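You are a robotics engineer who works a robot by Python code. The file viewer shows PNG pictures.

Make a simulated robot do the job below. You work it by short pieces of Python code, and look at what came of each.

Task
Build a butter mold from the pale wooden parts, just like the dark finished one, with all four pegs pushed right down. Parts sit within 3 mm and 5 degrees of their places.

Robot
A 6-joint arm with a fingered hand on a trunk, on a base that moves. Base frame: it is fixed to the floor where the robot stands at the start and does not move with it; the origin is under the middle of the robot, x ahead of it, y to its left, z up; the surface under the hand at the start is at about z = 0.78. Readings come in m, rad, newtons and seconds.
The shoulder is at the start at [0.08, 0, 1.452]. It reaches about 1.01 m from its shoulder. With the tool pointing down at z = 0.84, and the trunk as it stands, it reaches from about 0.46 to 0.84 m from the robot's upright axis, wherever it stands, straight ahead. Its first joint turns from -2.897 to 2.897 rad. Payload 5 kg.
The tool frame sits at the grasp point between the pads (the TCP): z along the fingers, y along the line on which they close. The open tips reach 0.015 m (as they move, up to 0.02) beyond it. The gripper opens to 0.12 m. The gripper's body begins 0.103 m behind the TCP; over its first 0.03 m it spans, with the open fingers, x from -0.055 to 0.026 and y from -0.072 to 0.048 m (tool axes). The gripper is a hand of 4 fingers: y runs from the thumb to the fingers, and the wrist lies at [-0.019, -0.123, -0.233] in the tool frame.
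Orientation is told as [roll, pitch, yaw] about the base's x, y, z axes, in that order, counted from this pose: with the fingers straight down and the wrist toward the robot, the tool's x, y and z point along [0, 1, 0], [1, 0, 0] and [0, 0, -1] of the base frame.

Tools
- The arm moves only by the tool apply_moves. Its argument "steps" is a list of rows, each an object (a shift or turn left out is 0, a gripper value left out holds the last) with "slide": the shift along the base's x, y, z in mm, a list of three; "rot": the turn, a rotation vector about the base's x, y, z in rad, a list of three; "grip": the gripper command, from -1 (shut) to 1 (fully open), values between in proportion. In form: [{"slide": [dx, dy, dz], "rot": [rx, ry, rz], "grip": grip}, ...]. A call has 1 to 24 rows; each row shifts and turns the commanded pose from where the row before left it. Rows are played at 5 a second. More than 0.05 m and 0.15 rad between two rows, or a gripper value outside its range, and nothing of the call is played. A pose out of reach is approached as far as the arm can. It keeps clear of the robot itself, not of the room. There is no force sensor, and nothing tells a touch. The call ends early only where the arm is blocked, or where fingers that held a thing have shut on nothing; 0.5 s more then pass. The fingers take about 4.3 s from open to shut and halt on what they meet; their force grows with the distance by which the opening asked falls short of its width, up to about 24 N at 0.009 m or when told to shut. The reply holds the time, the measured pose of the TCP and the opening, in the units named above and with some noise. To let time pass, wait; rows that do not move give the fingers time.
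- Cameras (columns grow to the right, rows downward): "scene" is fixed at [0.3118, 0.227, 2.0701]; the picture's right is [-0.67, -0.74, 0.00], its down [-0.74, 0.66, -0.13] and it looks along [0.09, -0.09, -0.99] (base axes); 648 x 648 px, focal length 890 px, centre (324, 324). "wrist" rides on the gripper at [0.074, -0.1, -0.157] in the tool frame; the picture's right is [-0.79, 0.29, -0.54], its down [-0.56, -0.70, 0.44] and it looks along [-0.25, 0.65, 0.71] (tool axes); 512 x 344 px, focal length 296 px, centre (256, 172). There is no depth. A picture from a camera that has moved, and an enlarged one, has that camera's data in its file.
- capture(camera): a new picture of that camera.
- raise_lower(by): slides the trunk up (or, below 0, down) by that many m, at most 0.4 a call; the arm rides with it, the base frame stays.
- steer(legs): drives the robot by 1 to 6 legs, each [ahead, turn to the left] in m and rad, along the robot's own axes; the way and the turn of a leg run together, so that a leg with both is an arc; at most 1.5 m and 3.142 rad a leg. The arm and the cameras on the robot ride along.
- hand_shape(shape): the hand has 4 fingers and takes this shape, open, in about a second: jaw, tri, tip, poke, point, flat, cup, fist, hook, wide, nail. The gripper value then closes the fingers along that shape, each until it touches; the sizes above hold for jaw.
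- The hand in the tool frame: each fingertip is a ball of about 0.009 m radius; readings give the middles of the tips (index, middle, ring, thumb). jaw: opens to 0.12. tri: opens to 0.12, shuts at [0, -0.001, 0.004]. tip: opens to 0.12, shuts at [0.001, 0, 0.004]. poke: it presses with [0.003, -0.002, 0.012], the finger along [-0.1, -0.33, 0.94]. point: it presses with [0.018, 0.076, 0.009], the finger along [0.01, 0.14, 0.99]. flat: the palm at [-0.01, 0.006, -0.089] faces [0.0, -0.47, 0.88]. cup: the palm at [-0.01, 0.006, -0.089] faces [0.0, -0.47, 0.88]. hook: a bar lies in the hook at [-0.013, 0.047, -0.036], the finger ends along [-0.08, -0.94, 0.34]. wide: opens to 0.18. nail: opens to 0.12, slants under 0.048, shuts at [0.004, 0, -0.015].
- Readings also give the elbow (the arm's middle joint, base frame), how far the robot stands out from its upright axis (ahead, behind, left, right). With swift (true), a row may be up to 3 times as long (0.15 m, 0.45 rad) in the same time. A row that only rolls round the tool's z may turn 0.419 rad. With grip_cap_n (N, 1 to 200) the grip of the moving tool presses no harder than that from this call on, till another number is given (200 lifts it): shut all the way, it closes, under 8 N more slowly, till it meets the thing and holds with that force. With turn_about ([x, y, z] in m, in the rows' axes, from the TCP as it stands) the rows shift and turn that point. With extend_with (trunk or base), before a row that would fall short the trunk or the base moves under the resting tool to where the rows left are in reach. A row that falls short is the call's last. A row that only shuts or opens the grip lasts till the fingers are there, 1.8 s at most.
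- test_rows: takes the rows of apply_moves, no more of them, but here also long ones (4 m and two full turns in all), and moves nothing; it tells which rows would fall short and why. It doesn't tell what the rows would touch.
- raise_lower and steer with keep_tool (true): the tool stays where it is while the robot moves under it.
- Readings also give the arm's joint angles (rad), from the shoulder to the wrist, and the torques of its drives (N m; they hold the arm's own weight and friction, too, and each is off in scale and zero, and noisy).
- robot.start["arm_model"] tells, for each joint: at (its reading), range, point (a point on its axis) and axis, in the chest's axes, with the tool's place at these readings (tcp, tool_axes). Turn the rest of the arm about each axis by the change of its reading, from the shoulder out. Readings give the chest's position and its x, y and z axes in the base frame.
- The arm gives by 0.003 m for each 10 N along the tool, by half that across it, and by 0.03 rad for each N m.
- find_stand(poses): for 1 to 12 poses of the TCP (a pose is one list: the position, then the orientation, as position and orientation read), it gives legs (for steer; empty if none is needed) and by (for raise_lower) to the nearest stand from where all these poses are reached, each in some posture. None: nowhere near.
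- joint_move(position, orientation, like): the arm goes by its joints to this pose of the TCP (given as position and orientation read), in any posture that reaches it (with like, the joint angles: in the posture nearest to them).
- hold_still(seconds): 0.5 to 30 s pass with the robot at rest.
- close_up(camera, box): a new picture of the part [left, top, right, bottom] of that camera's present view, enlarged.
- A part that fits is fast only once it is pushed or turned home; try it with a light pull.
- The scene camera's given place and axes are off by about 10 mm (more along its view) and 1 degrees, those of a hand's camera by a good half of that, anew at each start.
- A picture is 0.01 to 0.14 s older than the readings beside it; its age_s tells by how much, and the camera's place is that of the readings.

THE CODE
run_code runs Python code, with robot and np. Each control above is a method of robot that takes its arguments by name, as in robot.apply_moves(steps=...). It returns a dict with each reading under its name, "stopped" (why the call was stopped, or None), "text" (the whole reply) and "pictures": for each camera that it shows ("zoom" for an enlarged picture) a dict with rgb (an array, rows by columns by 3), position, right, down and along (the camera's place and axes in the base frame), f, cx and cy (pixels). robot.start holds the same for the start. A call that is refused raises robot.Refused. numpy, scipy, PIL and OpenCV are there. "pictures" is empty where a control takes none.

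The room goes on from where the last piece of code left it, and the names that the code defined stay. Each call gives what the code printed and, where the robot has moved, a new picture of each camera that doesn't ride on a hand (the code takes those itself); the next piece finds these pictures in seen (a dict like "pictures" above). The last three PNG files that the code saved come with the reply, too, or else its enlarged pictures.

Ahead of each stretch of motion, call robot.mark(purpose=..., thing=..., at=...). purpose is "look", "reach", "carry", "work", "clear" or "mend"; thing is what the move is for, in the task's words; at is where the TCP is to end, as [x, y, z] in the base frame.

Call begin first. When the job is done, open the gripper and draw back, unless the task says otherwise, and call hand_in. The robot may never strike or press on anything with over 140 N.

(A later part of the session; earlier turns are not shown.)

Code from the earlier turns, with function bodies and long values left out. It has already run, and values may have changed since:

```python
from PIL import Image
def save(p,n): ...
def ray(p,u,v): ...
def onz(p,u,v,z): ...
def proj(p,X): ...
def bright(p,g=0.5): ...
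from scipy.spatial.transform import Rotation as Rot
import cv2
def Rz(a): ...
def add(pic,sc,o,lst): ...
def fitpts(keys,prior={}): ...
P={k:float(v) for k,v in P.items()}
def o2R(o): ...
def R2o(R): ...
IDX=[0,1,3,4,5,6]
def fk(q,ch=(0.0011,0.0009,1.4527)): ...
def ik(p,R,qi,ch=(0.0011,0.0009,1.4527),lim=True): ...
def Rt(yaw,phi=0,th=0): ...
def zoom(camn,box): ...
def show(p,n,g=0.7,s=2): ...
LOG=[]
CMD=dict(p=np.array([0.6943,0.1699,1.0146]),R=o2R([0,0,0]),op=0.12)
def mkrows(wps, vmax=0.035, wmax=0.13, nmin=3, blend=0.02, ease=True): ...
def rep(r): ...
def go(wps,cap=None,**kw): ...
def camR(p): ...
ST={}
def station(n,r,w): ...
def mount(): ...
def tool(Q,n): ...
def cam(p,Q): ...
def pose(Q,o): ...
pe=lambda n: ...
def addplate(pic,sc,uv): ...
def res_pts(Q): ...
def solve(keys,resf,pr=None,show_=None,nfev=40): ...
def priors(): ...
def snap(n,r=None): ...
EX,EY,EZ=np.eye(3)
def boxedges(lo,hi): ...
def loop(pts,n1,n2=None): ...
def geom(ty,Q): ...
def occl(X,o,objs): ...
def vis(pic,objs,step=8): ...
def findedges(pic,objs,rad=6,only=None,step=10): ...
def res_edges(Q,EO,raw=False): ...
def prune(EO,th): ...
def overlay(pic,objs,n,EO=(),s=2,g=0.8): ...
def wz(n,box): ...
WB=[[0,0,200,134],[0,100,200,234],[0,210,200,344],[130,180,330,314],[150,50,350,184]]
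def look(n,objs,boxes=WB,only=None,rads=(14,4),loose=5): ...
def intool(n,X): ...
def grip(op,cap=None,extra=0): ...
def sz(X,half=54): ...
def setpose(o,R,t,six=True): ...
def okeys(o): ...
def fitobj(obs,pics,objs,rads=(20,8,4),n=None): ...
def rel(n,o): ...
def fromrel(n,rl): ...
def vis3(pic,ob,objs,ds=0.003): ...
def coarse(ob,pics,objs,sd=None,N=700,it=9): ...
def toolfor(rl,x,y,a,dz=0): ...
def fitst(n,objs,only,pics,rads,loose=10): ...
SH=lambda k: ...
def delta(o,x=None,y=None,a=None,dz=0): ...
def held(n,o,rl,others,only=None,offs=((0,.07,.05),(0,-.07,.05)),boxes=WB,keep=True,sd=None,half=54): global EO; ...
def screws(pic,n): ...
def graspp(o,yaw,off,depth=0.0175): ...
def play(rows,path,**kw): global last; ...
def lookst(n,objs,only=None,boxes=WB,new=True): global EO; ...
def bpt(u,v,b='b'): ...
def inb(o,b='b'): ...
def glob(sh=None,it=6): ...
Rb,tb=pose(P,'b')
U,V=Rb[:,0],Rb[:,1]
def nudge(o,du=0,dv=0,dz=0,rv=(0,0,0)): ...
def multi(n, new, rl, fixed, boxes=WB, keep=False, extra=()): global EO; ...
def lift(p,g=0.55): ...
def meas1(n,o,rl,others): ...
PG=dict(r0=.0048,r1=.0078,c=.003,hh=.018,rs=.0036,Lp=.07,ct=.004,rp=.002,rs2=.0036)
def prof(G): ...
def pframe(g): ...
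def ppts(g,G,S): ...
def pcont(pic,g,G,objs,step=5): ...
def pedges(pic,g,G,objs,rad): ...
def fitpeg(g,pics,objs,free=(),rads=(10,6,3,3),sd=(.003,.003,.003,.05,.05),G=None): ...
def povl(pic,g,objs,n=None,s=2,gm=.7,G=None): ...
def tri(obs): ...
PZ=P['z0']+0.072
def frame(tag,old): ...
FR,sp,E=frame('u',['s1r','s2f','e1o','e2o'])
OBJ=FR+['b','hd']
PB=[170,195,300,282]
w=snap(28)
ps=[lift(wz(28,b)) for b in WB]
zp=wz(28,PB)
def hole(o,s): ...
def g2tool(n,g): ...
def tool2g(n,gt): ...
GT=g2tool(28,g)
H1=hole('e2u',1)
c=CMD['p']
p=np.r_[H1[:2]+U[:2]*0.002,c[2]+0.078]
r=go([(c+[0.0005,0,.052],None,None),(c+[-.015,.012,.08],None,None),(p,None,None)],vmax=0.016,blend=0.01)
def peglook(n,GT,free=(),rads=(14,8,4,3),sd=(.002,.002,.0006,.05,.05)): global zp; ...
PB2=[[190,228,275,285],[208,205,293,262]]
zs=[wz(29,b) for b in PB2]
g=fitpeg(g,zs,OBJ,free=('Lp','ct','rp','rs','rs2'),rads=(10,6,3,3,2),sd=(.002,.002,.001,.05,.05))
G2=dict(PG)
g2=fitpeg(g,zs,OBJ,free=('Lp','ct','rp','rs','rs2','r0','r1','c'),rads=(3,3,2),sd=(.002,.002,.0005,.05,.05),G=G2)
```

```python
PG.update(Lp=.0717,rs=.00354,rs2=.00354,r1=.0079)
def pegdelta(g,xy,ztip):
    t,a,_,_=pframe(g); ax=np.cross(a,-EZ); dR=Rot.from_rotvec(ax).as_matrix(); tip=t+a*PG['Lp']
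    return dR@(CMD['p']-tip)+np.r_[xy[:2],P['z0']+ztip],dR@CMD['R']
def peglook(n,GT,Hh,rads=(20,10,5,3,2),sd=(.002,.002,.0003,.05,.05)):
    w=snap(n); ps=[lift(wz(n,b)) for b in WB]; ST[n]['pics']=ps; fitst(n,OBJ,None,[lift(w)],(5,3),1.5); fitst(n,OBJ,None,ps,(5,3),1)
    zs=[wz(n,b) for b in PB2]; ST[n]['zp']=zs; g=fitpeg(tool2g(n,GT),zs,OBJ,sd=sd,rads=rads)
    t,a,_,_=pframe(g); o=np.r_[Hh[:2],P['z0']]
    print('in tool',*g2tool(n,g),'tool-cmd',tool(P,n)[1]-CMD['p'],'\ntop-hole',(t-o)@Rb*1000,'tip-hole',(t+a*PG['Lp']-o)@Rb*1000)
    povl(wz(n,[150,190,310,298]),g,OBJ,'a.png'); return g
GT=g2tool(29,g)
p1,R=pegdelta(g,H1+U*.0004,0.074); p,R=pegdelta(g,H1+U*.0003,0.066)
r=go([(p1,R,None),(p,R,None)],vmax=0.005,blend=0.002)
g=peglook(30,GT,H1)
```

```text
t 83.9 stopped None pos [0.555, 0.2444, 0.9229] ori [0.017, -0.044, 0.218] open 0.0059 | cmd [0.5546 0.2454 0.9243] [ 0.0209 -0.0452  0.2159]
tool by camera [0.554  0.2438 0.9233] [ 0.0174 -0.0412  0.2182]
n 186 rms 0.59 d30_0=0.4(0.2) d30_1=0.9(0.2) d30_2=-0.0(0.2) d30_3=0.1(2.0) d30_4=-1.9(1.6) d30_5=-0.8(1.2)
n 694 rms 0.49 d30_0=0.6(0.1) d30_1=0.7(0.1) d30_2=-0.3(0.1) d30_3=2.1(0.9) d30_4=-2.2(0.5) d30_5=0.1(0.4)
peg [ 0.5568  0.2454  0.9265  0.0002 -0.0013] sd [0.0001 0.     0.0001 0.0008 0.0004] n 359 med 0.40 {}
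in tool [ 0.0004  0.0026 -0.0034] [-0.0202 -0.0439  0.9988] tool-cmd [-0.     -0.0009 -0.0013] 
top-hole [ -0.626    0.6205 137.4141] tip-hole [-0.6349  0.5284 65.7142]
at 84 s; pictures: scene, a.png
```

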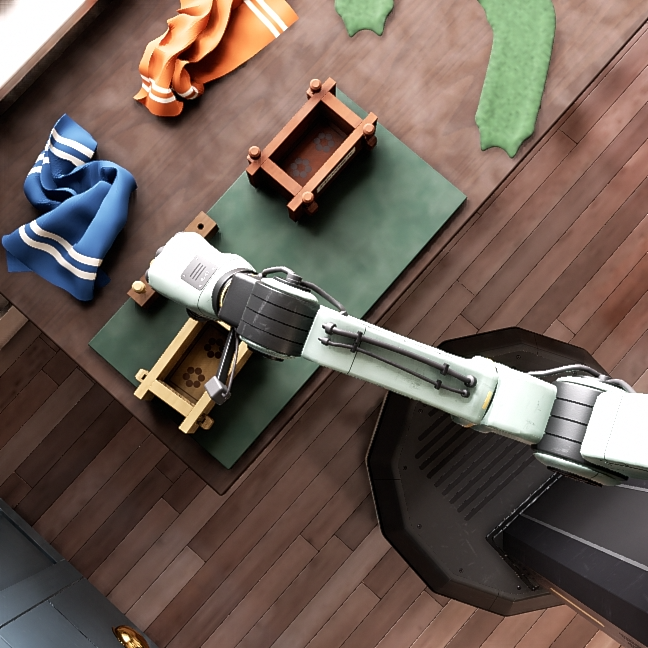

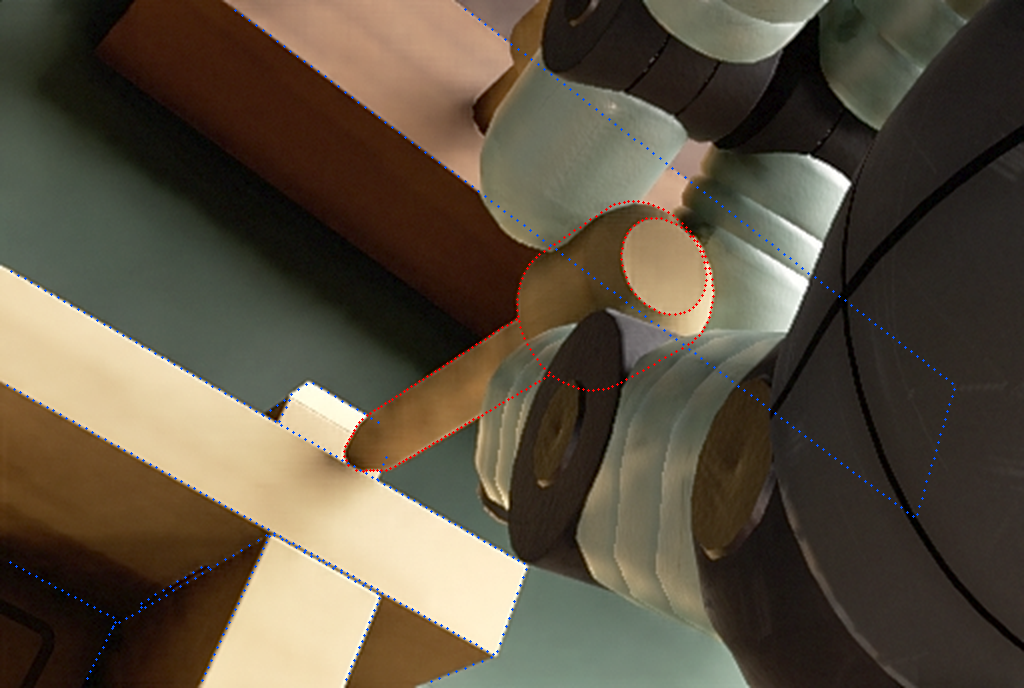

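```python
robot.mark(purpose='work',thing='first peg into its hole',at=[float(v) for v in pegdelta(g,H1,0.014)[0]])
GT=g2tool(30,g)
p1,R=pegdelta(g,H1+U*.0001,0.062); p,R=pegdelta(g,H1+U*.0001,0.038)
r=go([(p1,R,None),(p,R,None)],vmax=0.005,blend=0.002); print(r['fingertips'])
g=peglook(31,GT,H1)
```

```text
t 85.9 stopped None pos [0.555, 0.2441, 0.8968] ori [0.017, -0.044, 0.218] open 0.0058 | cmd [0.5554 0.2449 0.8966] [ 0.0222 -0.0453  0.2159]
[[0.011, 0.0128, 0.0039], [-0.0112, 0.0103, 0.0048], [-0.0324, -0.0046, -0.0771], [0.0008, -0.0138, 0.0027]]
tool by camera [0.556  0.2437 0.8967] [ 0.017  -0.0423  0.2185]
n 181 rms 0.59 d31_0=-0.5(0.1) d31_1=0.7(0.1) d31_2=-0.3(0.2) d31_3=0.5(1.9) d31_4=0.9(1.6) d31_5=-2.1(1.2)
n 656 rms 0.66 d31_0=-0.3(0.0) d31_1=0.5(0.1) d31_2=-0.7(0.1) d31_3=5.1(0.9) d31_4=-1.2(0.5) d31_5=0.5(0.4)
peg [ 0.5579  0.2451  0.8998 -0.005   0.0027] sd [0.0001 0.     0.0002 0.0019 0.0009] n 275 med 0.56 {}
in tool [ 0.0005  0.0025 -0.0036] [-0.0179 -0.0488  0.9986] tool-cmd [ 0.0003 -0.0008 -0.0006] 
top-hole [  0.331    0.0847 110.6241] tip-hole [ 0.0246  0.3523 38.9252]
at 86 s; pictures: scene, a.png
```

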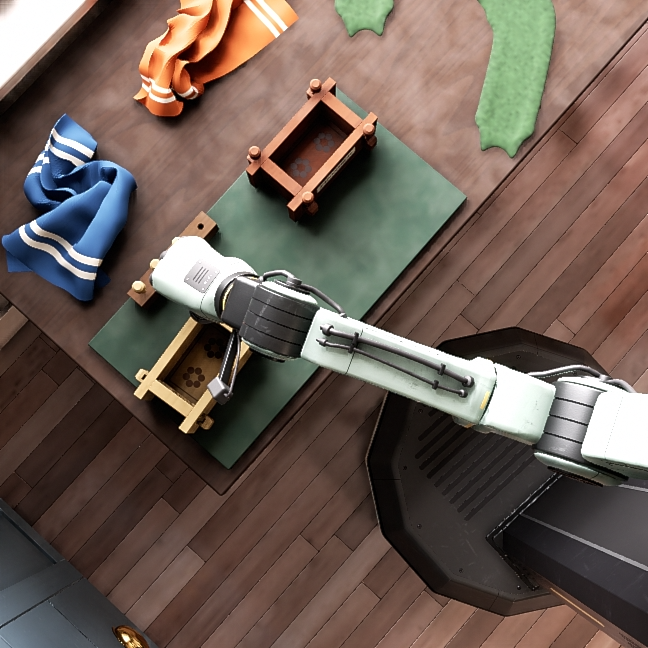

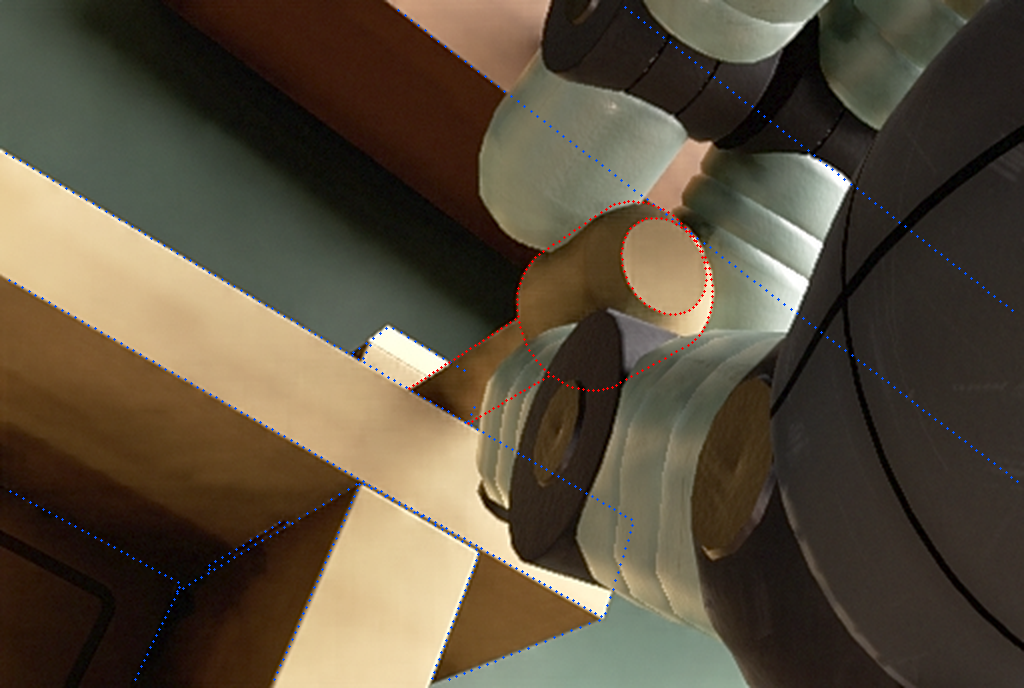

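```python
GT=g2tool(31,g)
r=go([(CMD['p']-U*.0002+[0,0,-.0254],None,None)],vmax=0.005,blend=0.002); print(r['fingertips'],r['joint torques'])
g=peglook(32,GT,H1,sd=(.002,.002,.001,.01,.01))
```

```text
t 87.7 stopped None pos [0.555, 0.2445, 0.8755] ori [0.021, -0.043, 0.217] open 0.0055 | cmd [0.5552 0.2449 0.8712] [ 0.0222 -0.0453  0.2159]
[[0.0119, 0.0111, 0.005], [-0.0112, 0.0103, 0.0048], [-0.0324, -0.0046, -0.0771], [0.0003, -0.0139, 0.0036]] [-0.76, 11.0, -0.27, 6.75, -0.37, 0.91, -0.06]
tool by camera [0.5553 0.2452 0.8759] [ 0.0188 -0.0436  0.2185]
n 198 rms 0.87 d32_0=-0.3(0.1) d32_1=-0.7(0.1) d32_2=0.1(0.2) d32_3=-1.5(2.2) d32_4=-1.2(1.6) d32_5=-1.3(1.3)
n 663 rms 0.87 d32_0=-0.3(0.0) d32_1=-0.9(0.0) d32_2=-0.4(0.1) d32_3=5.0(0.9) d32_4=-4.8(0.5) d32_5=-0.3(0.5)
peg [0.5567 0.2452 0.879  0.0213 0.0161] sd [0.0001 0.     0.0001 0.0018 0.0014] n 205 med 0.47 {}
in tool [ 0.0007  0.002  -0.0034] [-0.0115 -0.0252  0.9996] tool-cmd [-0.0002 -0.0007  0.0043] 
top-hole [-0.8384  0.5104 89.9004] tip-hole [ 0.8994  1.3099 18.2259]
at 88 s; pictures: scene, a.png
```

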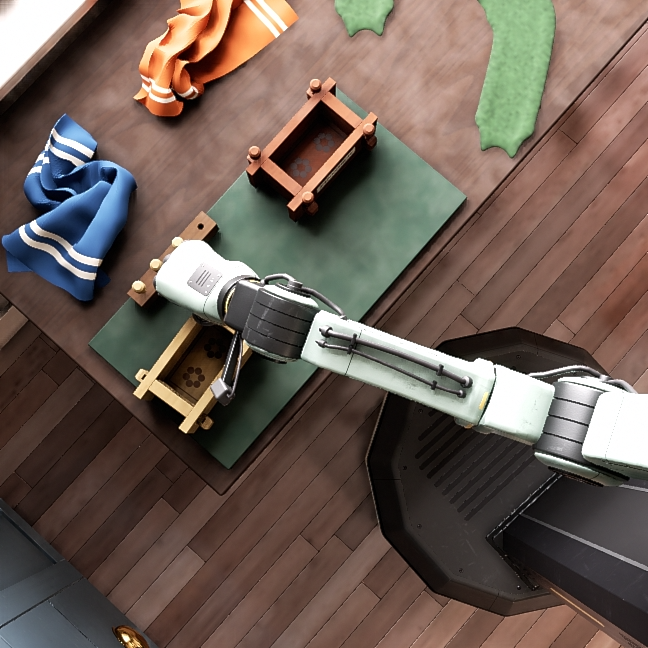

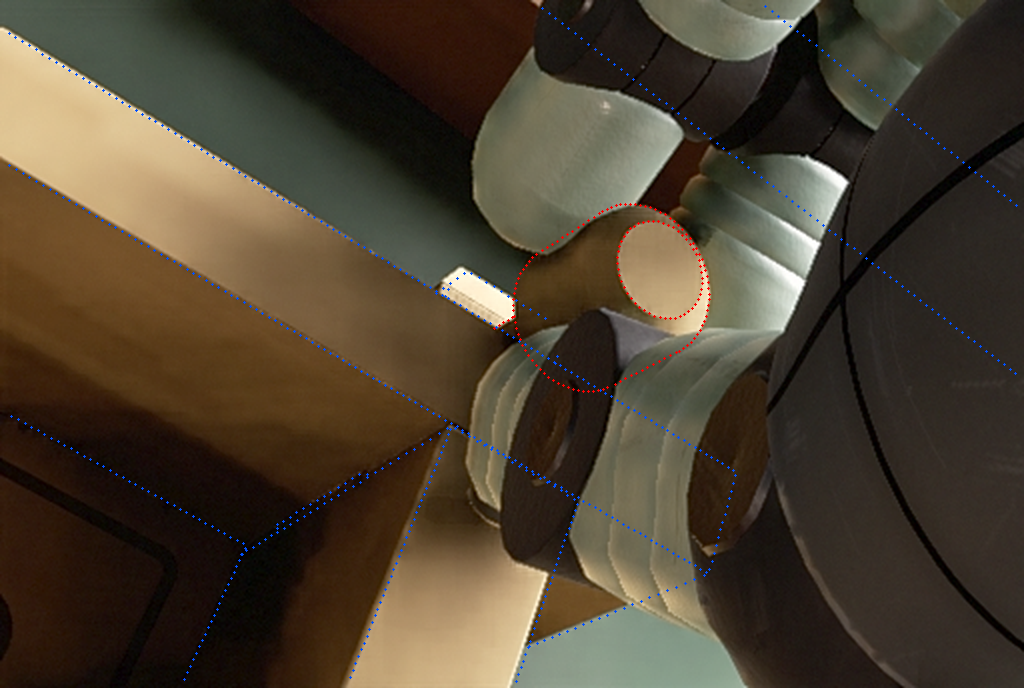

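```python
def force(r,r0):
    q=np.array(r['joint angles']); p0,_,_=fk(q); J=[]
    for i in IDX:
        q2=q.copy(); q2[i]+=1e-5; J.append((fk(q2)[0]-p0)/1e-5)
    dt=(np.array(r['joint torques'])-r0['joint torques'])[IDX]; w=1/np.array([.5,.5,.3,.15,.15,.1])
    return -np.linalg.lstsq(np.array(J)*w[:,None],dt*w,rcond=None)[0],dt
print(force(LOG[-1][1],LOG[-2][1]))
show(wz(32,[200,220,285,277]),'a.png',.5,2); show(sz(H1,30),'b.png',.6,1.3)
```

```text
(array([-3.1005, -1.757 ,  9.8632]), array([-0.13, -2.47, -3.93,  0.17, -0.6 , -0.09]))
at 88 s; pictures: a.png, b.png
```

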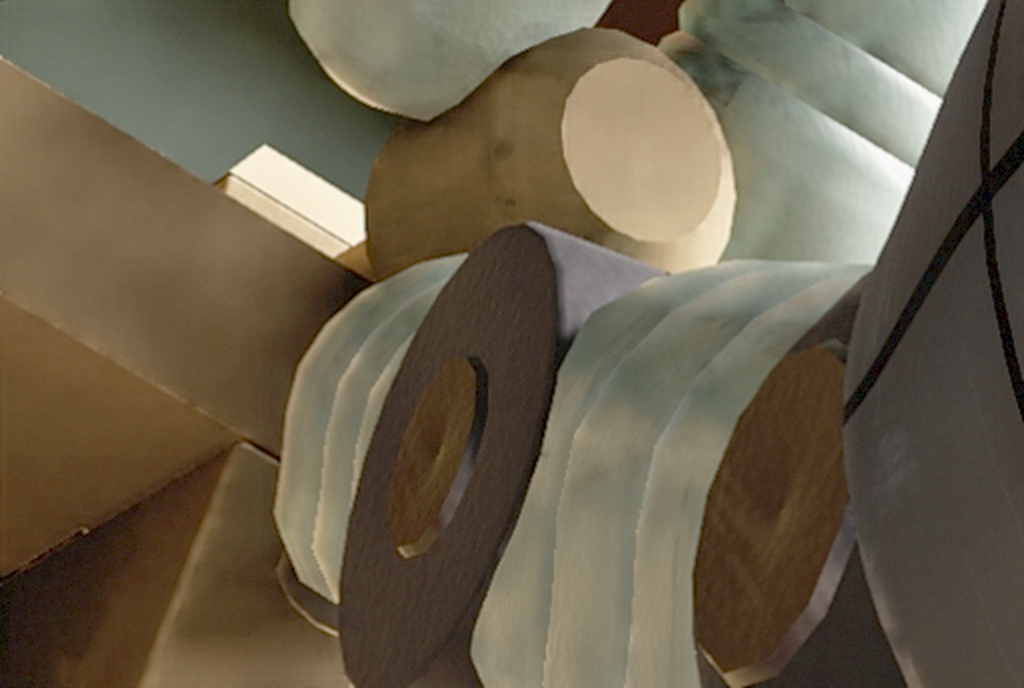

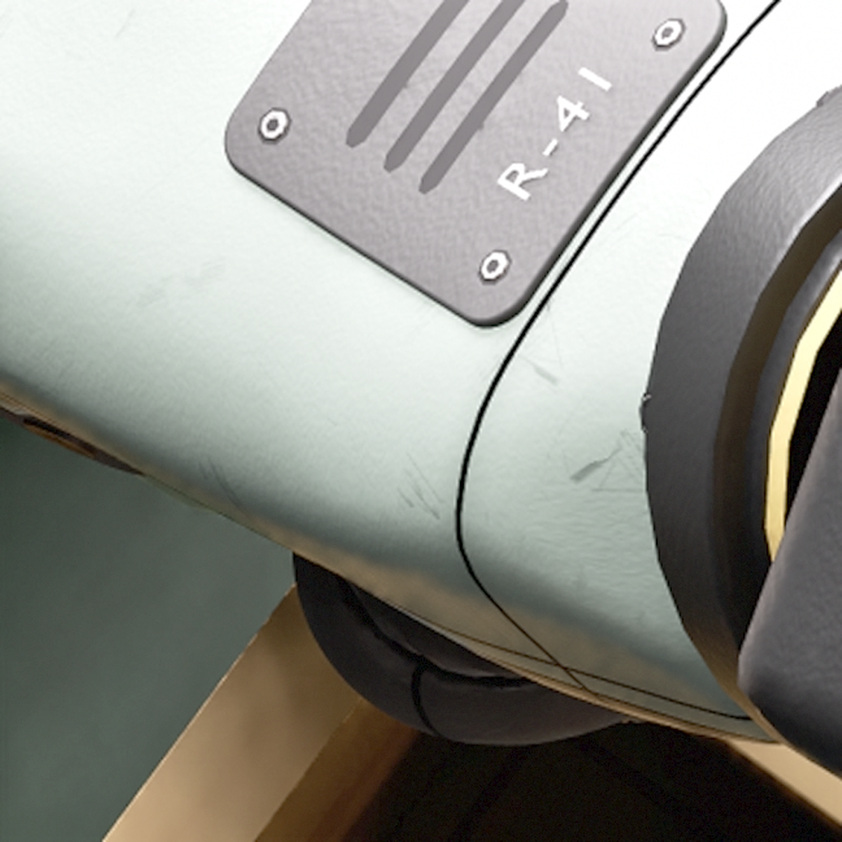

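```python
R0=LOG[-2][1]; GT=g2tool(32,g)
r=go([(CMD['p']+U*.0005+[0,0,-.004],None,None)],cap=16,nmin=5,blend=0.001); print(r['fingertips'],force(r,R0))
g=peglook(33,GT,H1,sd=(.002,.002,.001,.01,.01))
```

```text
t 88.9 stopped None pos [0.5571, 0.2455, 0.8751] ori [0.023, -0.044, 0.218] open 0.0064 | cmd [0.5557 0.245  0.8672] [ 0.0222 -0.0453  0.2159]
[[0.0108, 0.0106, 0.0054], [-0.0103, 0.0116, 0.0039], [-0.0324, -0.0046, -0.0771], [0.0, -0.0127, 0.0031]] (array([-2.2624, -1.4379, 14.2125]), array([-0.63, -5.64, -6.18,  0.16, -1.31, -0.19]))
tool by camera [0.5552 0.2447 0.8762] [ 0.0212 -0.0437  0.2189]
n 197 rms 0.94 d33_0=-0.1(0.1) d33_1=-0.1(0.1) d33_2=-1.0(0.2) d33_3=-0.0(2.0) d33_4=-9.5(1.9) d33_5=-4.1(1.6)
n 587 rms 1.65 d33_0=-0.9(0.1) d33_1=-0.9(0.1) d33_2=-1.6(0.1) d33_3=16.0(1.1) d33_4=-21.3(0.7) d33_5=-1.3(0.6)
peg [0.5565 0.2448 0.8786 0.0211 0.0224] sd [0.0001 0.     0.0002 0.002  0.0015] n 193 med 0.54 {}
in tool [ 0.0006  0.0026 -0.0038] [-0.015  -0.0425  0.999 ] tool-cmd [-0.0014 -0.0012  0.0074] 
top-hole [-1.095  0.146 89.474] tip-hole [ 0.7282  1.3855 17.8079]
at 89 s; pictures: scene, a.png
```

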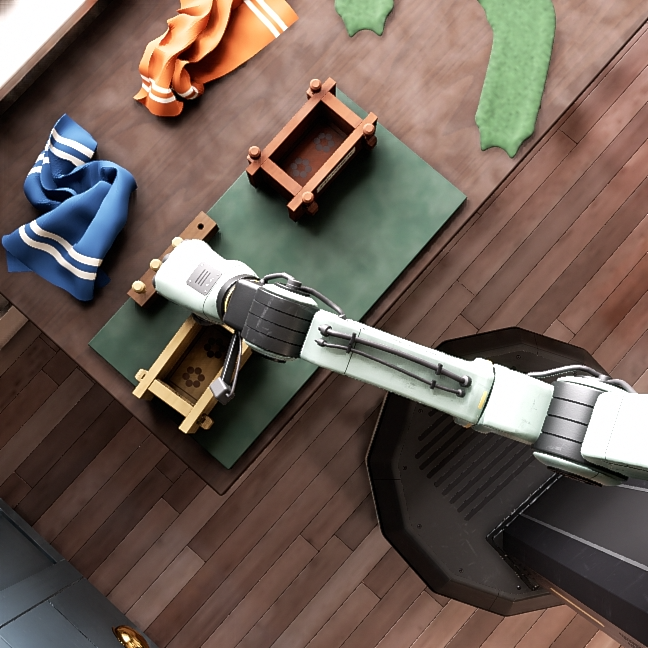

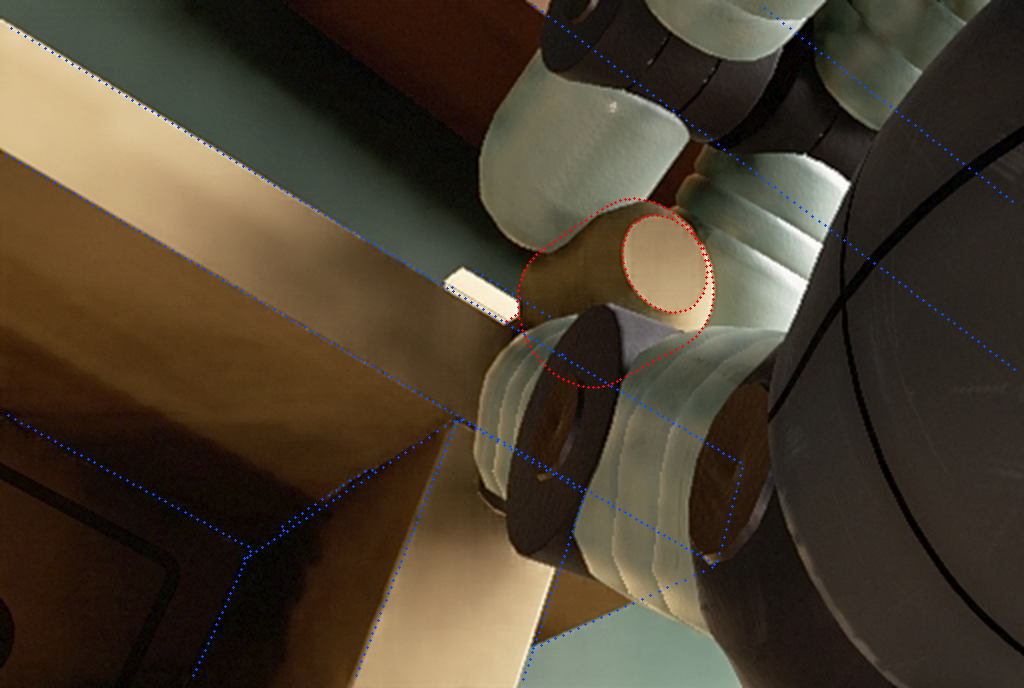

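```python
def frame6(n,tag,old):
    for i in range(6): P[f'd{n}_{i}']=float(priors()[f'd{n}_{i}'][0])
    sp=[lift(sz(np.r_[bpt(u,v),0.84]),.7) for u in(-.035,.035) for v in(-.06,.06)]
    new=[o[:2]+tag for o in old]
    for o,q in zip(new,old): setpose(o,*pose(P,q))
    E=fitobj(new,sp+ST[n]['pics'],new+['b','hd'],(10,6,4,3),n)
    for o in new: inb(o)
    return new,sp
F6,sp=frame6(33,'v',FR)
g=fitpeg(tool2g(33,g2tool(33,g)),ST[33]['zp'],F6,sd=(.002,.002,.001,.01,.01),rads=(20,10,5,3)); print((g[:3]-np.r_[H1[:2],P['z0']])@Rb*1000)
overlay(ST[33]['w'],F6+['b','hd'],'a.png'); overlay(sz(np.r_[bpt(0,0),0.84],80),F6,'b.png',s=1.8)
```

```text
n 1191 rms 0.55 s1vx=534.0(0.1) s1vy=304.8(0.1) s1va=-2920.4(0.7) s1vz=0.8(0.2) s1vrx=-1.3(1.3) s1vry=-26.1(0.9) s2vx=459.1(0.1) s2vy=288.2(0.1) s2va=229.1(0.4) s2vz=2.4(0.6) s2vrx=-10.7(1.7) s2vry=16.3(0.6) e1vx=482.8(0.1) e1vy=358.4(0.1) e1va=218.5(0.5) e1vz=0.7(0.2) e1vrx=0.6(1.4) e1vry=3.5(1.6) e2vx=510.8(0.8) e2vy=236.2(0.2) e2va=240.4(5.5) e2vz=2.6(0.5) e2vrx=9.9(5.7) e2vry=-11.7(14.6) d33_0=1.2(0.1) d33_1=0.2(0.1) d33_2=-0.3(0.2) d33_3=0.3(1.0) d33_4=4.4(1.2) d33_5=-0.3(0.7)
s1v in b [38.0835 -0.0639  0.844 ] da -3.1368 tilt -0.0013 -0.0261
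s2v in b [-38.6238  -0.1018   2.4351] da 0.0128 tilt -0.0107 0.0163
e1v in b [-0.3609 63.3549  0.6805] da 0.0021 tilt 0.0006 0.0035
e2v in b [  0.7604 -62.0508   2.6197] da 0.024 tilt 0.0099 -0.0117
peg [0.5523 0.2472 0.8877 0.0195 0.0325] sd [0.0002 0.0001 0.0003 0.0042 0.0028] n 149 med 1.80 {}
[-4.7116  3.331  98.6044]
at 89 s; pictures: a.png, b.png
```

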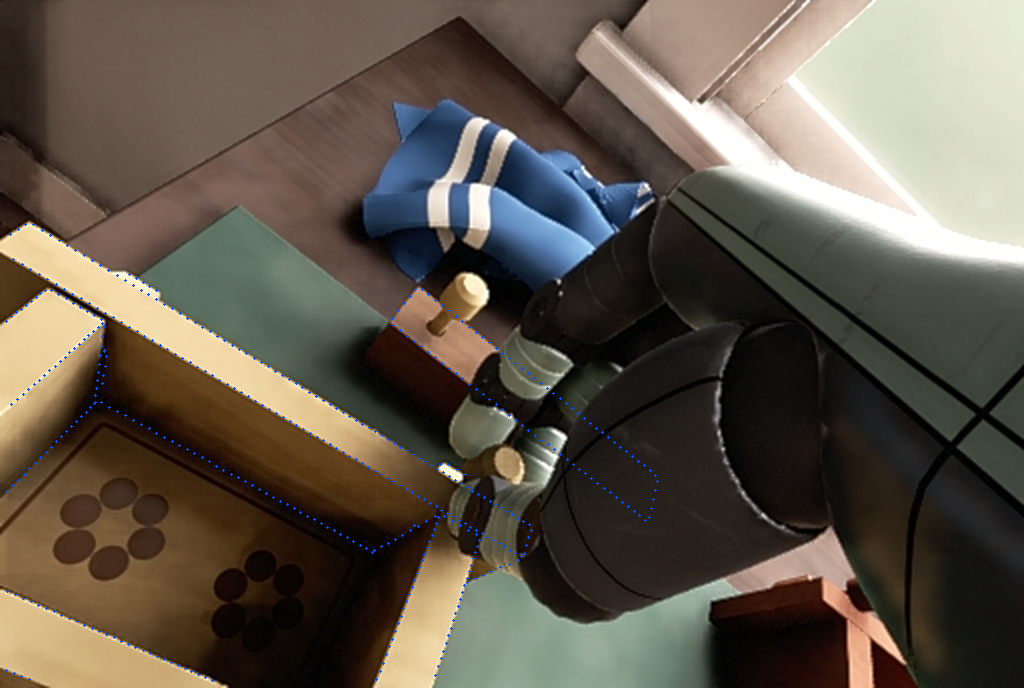

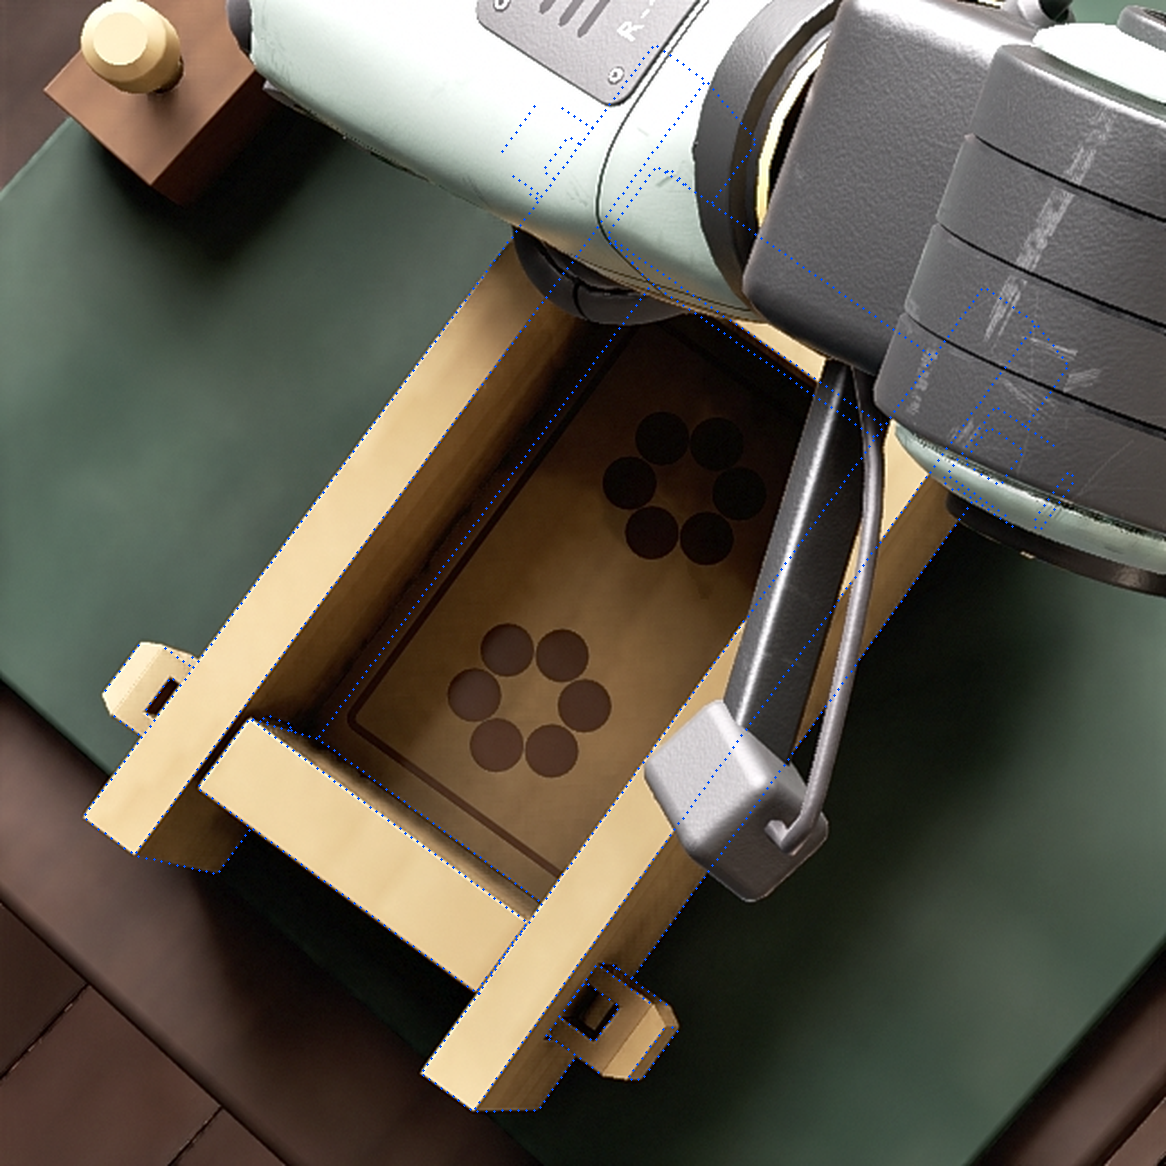

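```python
def tipsovl(pic,n,im,s=2):
    R,t=tool(P,n); c=cam(pic,P)
    for X in np.array(ST[n]['r']['fingertips'])[[0,1,3]]@R.T+t:
        d=X-c['position']; d/=np.linalg.norm(d); e1=np.cross(d,EZ); e1/=np.linalg.norm(e1); e2=np.cross(d,e1); th=np.linspace(0,6.28,60)
        for u in proj(c,X+.009*(np.outer(np.cos(th),e1)+np.outer(np.sin(th),e2))): cv2.circle(im,(int(u[0]*s),int(u[1]*s)),1,(255,0,255),-1)
    return im
pic=ST[32]['pics'][3]; Image.fromarray(tipsovl(pic,32,overlay(pic,OBJ,None))).save('b.png')
r=go([(CMD['p']-U*.0012+[0,0,.0088],None,None)],cap=8,nmin=4,blend=0.001); print(r['fingertips'],force(r,R0))
r=grip(0.02)
g=peglook(34,(np.array([0,.002,-.003]),np.array([-.02,-.044,.999])),H1,sd=(.001,.001,.003,.01,.01),rads=(24,12,5,3,2))
```

```text
t 89.8 stopped None pos [0.5542, 0.2431, 0.8764] ori [0.021, -0.043, 0.218] open 0.0052 | cmd [0.5545 0.2448 0.876 ] [ 0.0222 -0.0453  0.2159]
[[0.0121, 0.0111, 0.0049], [-0.0112, 0.0105, 0.0051], [-0.0324, -0.0046, -0.0771], [0.0, -0.0127, 0.0031]] (array([ 0.2032, -0.0753,  1.7881]), array([-0.51, -1.08, -0.89, -0.03, -0.26,  0.  ]))
t 91.3 stopped None pos [0.5539, 0.2431, 0.8765] ori [0.019, -0.043, 0.217] open 0.023 | cmd [0.5545 0.2448 0.876 ] [ 0.0222 -0.0453  0.2159]
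tool by camera [0.5548 0.2444 0.876 ] [ 0.0166 -0.0419  0.2194]
n 193 rms 0.86 d34_0=0.1(0.1) d34_1=0.2(0.1) d34_2=-0.5(0.2) d34_3=-4.4(2.7) d34_4=2.7(1.7) d34_5=-1.3(1.3)
n 648 rms 1.11 d34_0=0.1(0.1) d34_1=-0.0(0.0) d34_2=-0.8(0.1) d34_3=2.0(0.8) d34_4=-0.1(0.5) d34_5=0.7(0.5)
peg [ 0.557   0.2459  0.8749 -0.0029  0.0017] sd [0.0001 0.     0.0001 0.0017 0.0016] n 265 med 0.67 {}
in tool [0.0009 0.0024 0.0004] [-0.0162 -0.0449  0.9989] tool-cmd [ 0.0003 -0.0004 -0.0008] 
top-hole [-0.3893  1.0403 85.766 ] tip-hole [-0.5675  1.2025 14.0664]
at 91 s; pictures: scene, b.png, a.png
```

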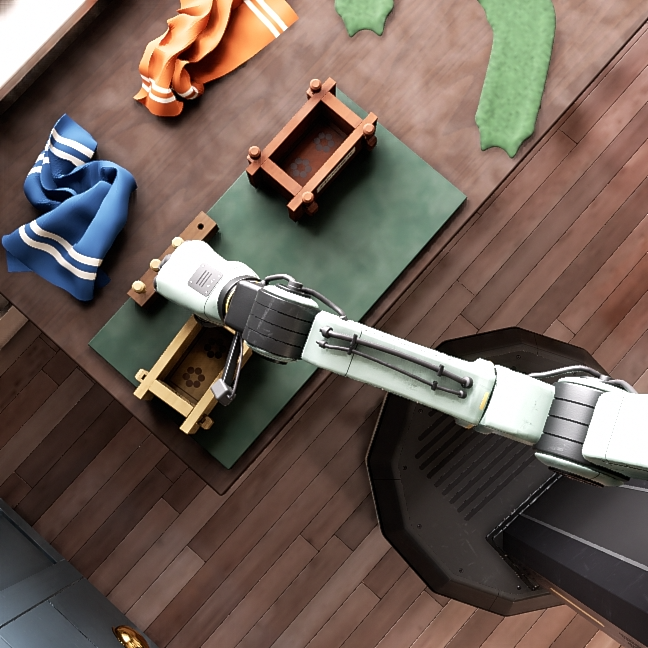

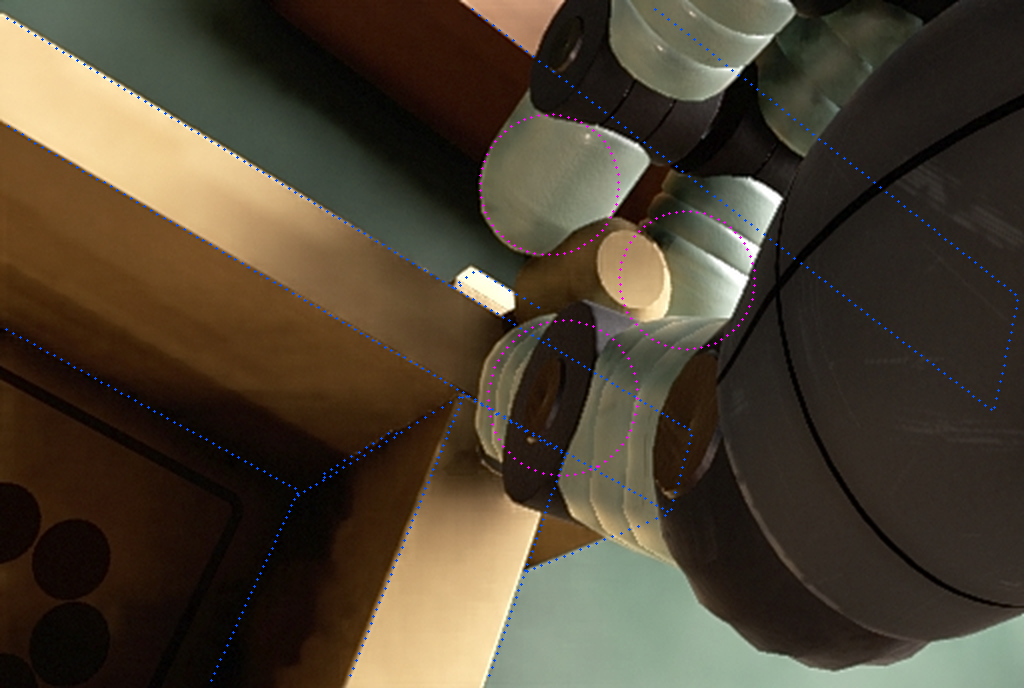

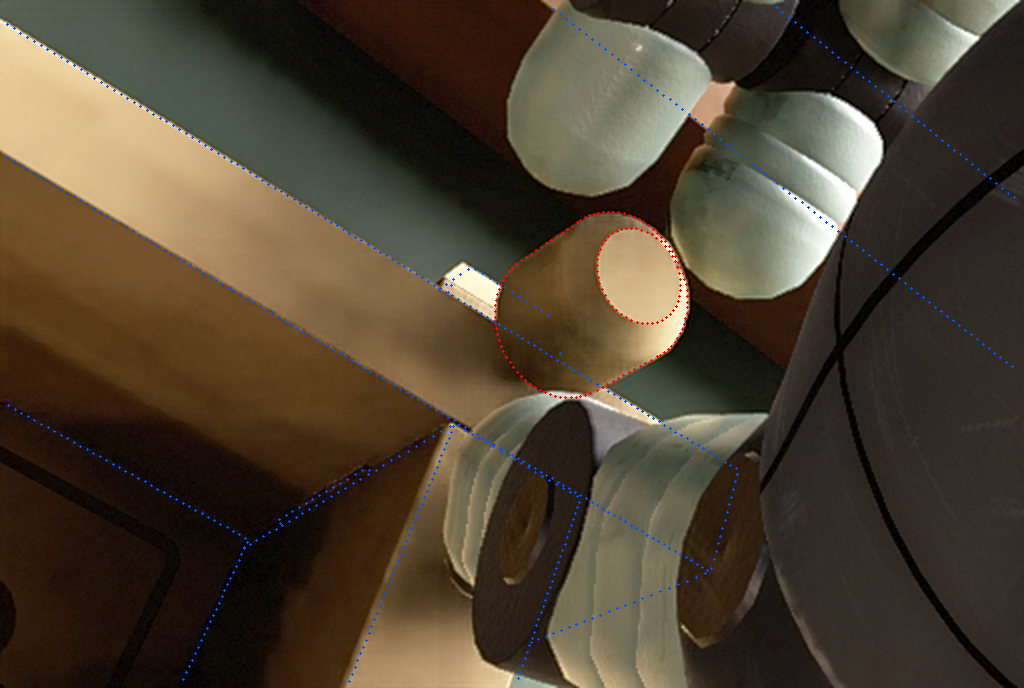

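```python
def frame3(n,tag,old):
    sp=[lift(sz(np.r_[bpt(u,v),0.84]),.7) for u in(-.035,.035) for v in(-.06,.06)]
    new=[o[:2]+tag for o in old]
    for o,q in zip(new,old): setpose(o,*pose(P,q),six=False)
    E=fitobj(new,sp+ST[n]['pics'],new+['hd'],(10,6,4,3),n)
    for o in new: inb(o)
    for e in new[2:]:
        for s,sd in ((1,new[0]),(-1,new[1])):
            R,t=pose(P,sd); print(e,s,'hole centre from the outer face: %.2f'%((-((hole(e,s)-t)@R)[0]-P['T']/2)*1000))
    return new
FR=frame3(34,'w',FR); OBJ=FR+['hd']
overlay(sz(np.r_[bpt(0,0),0.84],80),FR,'b.png',s=1.8)
gC=fitpeg([P['pCx']+.001,P['pCy']+.002,PZ,-.02,-.03],[ST[23]['sp'][5],ST[27]['pics'][3]],['hd'],sd=(.003,.003,.0005,.03,.03),rads=(14,8,4,3))
print(gC[:2]-[P['pCx'],P['pCy']])
```

```text
n 1134 rms 0.74 s1wx=533.9(0.0) s1wy=304.7(0.0) s1wa=-2924.3(0.4) s2wx=458.8(0.0) s2wy=288.5(0.0) s2wa=228.0(0.3) e1wx=483.0(0.0) e1wy=358.5(0.0) e1wa=219.0(0.4) e2wx=509.7(0.1) e2wy=235.2(0.0) e2wa=260.3(2.5) d34_0=-0.5(0.1) d34_1=-0.0(0.0) d34_2=-0.4(0.1) d34_3=1.6(0.9) d34_4=-3.0(0.5) d34_5=-2.6(0.5)
s1w in b [38.0157 -0.0755  0.    ] da -3.1407 tilt 0 0
s2w in b [-38.8255   0.1898   0.    ] da 0.0116 tilt 0 0
e1w in b [-0.1568 63.3941  0.    ] da 0.0026 tilt 0 0
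e2w in b [ -0.6078 -62.8184   0.    ] da 0.0439 tilt 0 0
e1w 1 hole centre from the outer face: 4.17
e1w -1 hole centre from the outer face: 2.88
e2w 1 hole centre from the outer face: 3.56
e2w -1 hole centre from the outer face: 4.77
peg [ 0.6372  0.2144  0.8611 -0.0027  0.0014] sd [0.0001 0.     0.0001 0.0039 0.0025] n 165 med 0.43 {}
[ 0.     -0.0001]
at 91 s; pictures: b.png
```

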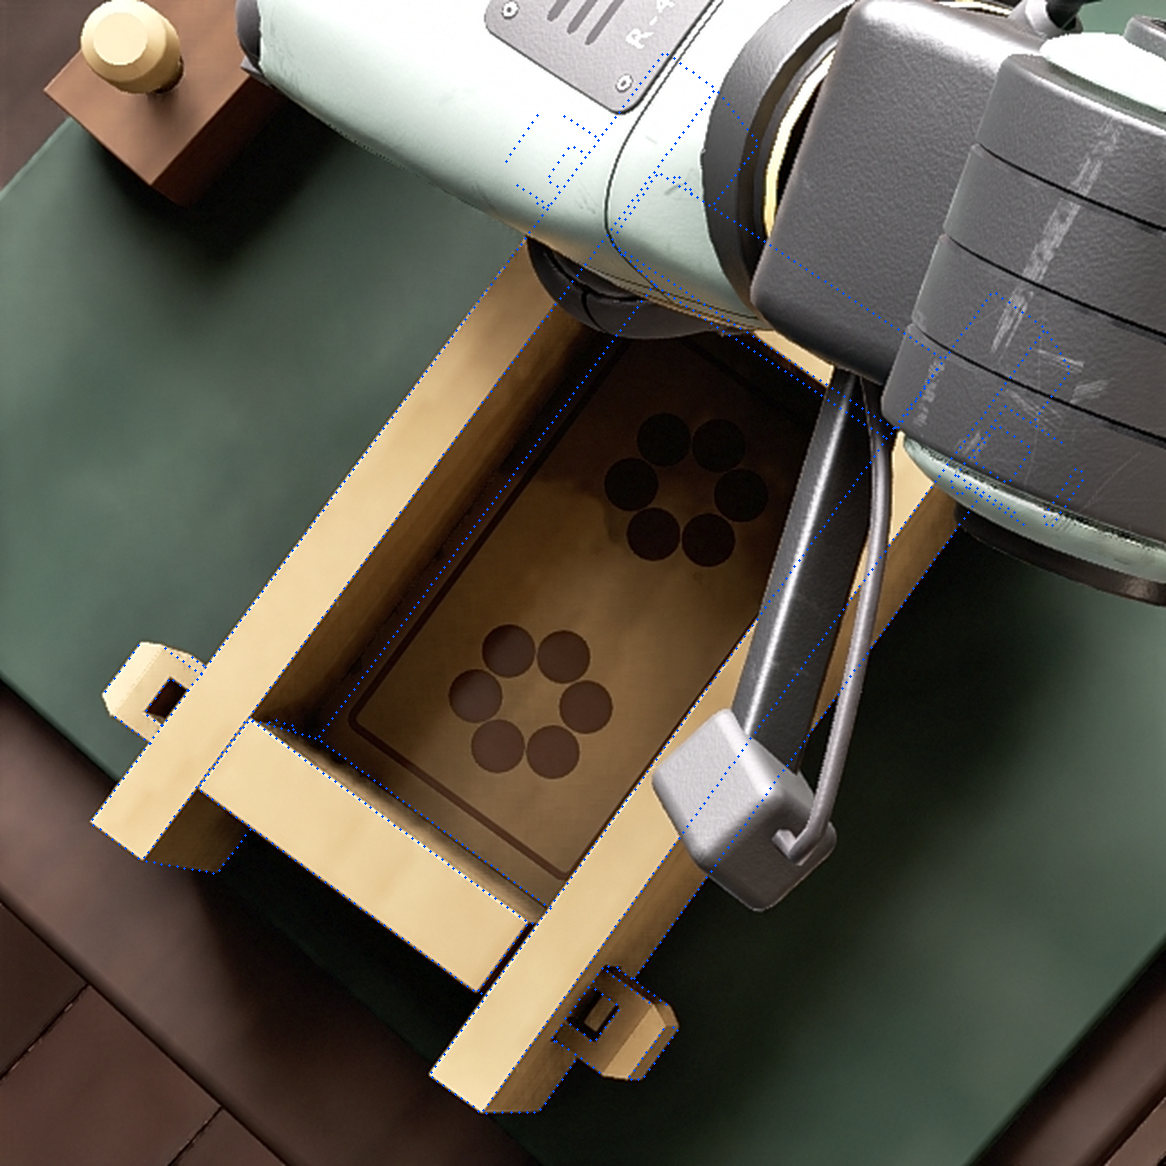

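```python
p=np.r_[bpt(0.0005,0.02),P['z0']+0.05]; R=o2R([0,0,P['ba']]); c=CMD['p']
robot.mark(purpose='mend',thing='squeeze the long sides of the mold together',at=[float(v) for v in p])
r=go([(c+[0,0,.03],None,0.04),(p+[0,0,.062],R,0.106),(p+[0,0,.048],R,None)],vmax=0.012,blend=0.01); print(r['fingertips'])
assert r['opening']>0.1
r=go([(p,R,None)],vmax=0.015)
r=grip(0.074,cap=8,extra=2); print(r['fingertips'])
w=snap(35); show(w,'a.png'); overlay(sz(np.r_[bpt(0,0.04),0.84],60),FR,'b.png',s=1.5)
```

```text
t 94.8 stopped None pos [0.492, 0.3154, 0.8878] ori [-0.003, 0.004, 0.213] open 0.1049 | cmd [0.493  0.3163 0.8871] [0.     0.     0.2164]
[[0.0122, 0.0614, 0.0048], [-0.01, 0.0619, 0.0056], [-0.0326, -0.0074, -0.0654], [-0.0009, -0.0632, 0.0025]]
t 96.5 stopped None pos [0.4932, 0.315, 0.8397] ori [-0.003, 0.004, 0.213] open 0.105 | cmd [0.493  0.3163 0.8391] [0.     0.     0.2164]
t 102.0 stopped None pos [0.4932, 0.3152, 0.8397] ori [-0.003, 0.004, 0.213] open 0.0832 | cmd [0.493  0.3163 0.8391] [0.     0.     0.2164]
[[0.0113, 0.0514, 0.0054], [-0.0113, 0.051, 0.0054], [-0.0335, -0.0055, -0.0774], [0.0006, -0.0519, 0.0034]]
tool by camera [0.4924 0.3162 0.8389] [-0.0058  0.0052  0.2153]
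at 104 s; pictures: scene, a.png, b.png
```

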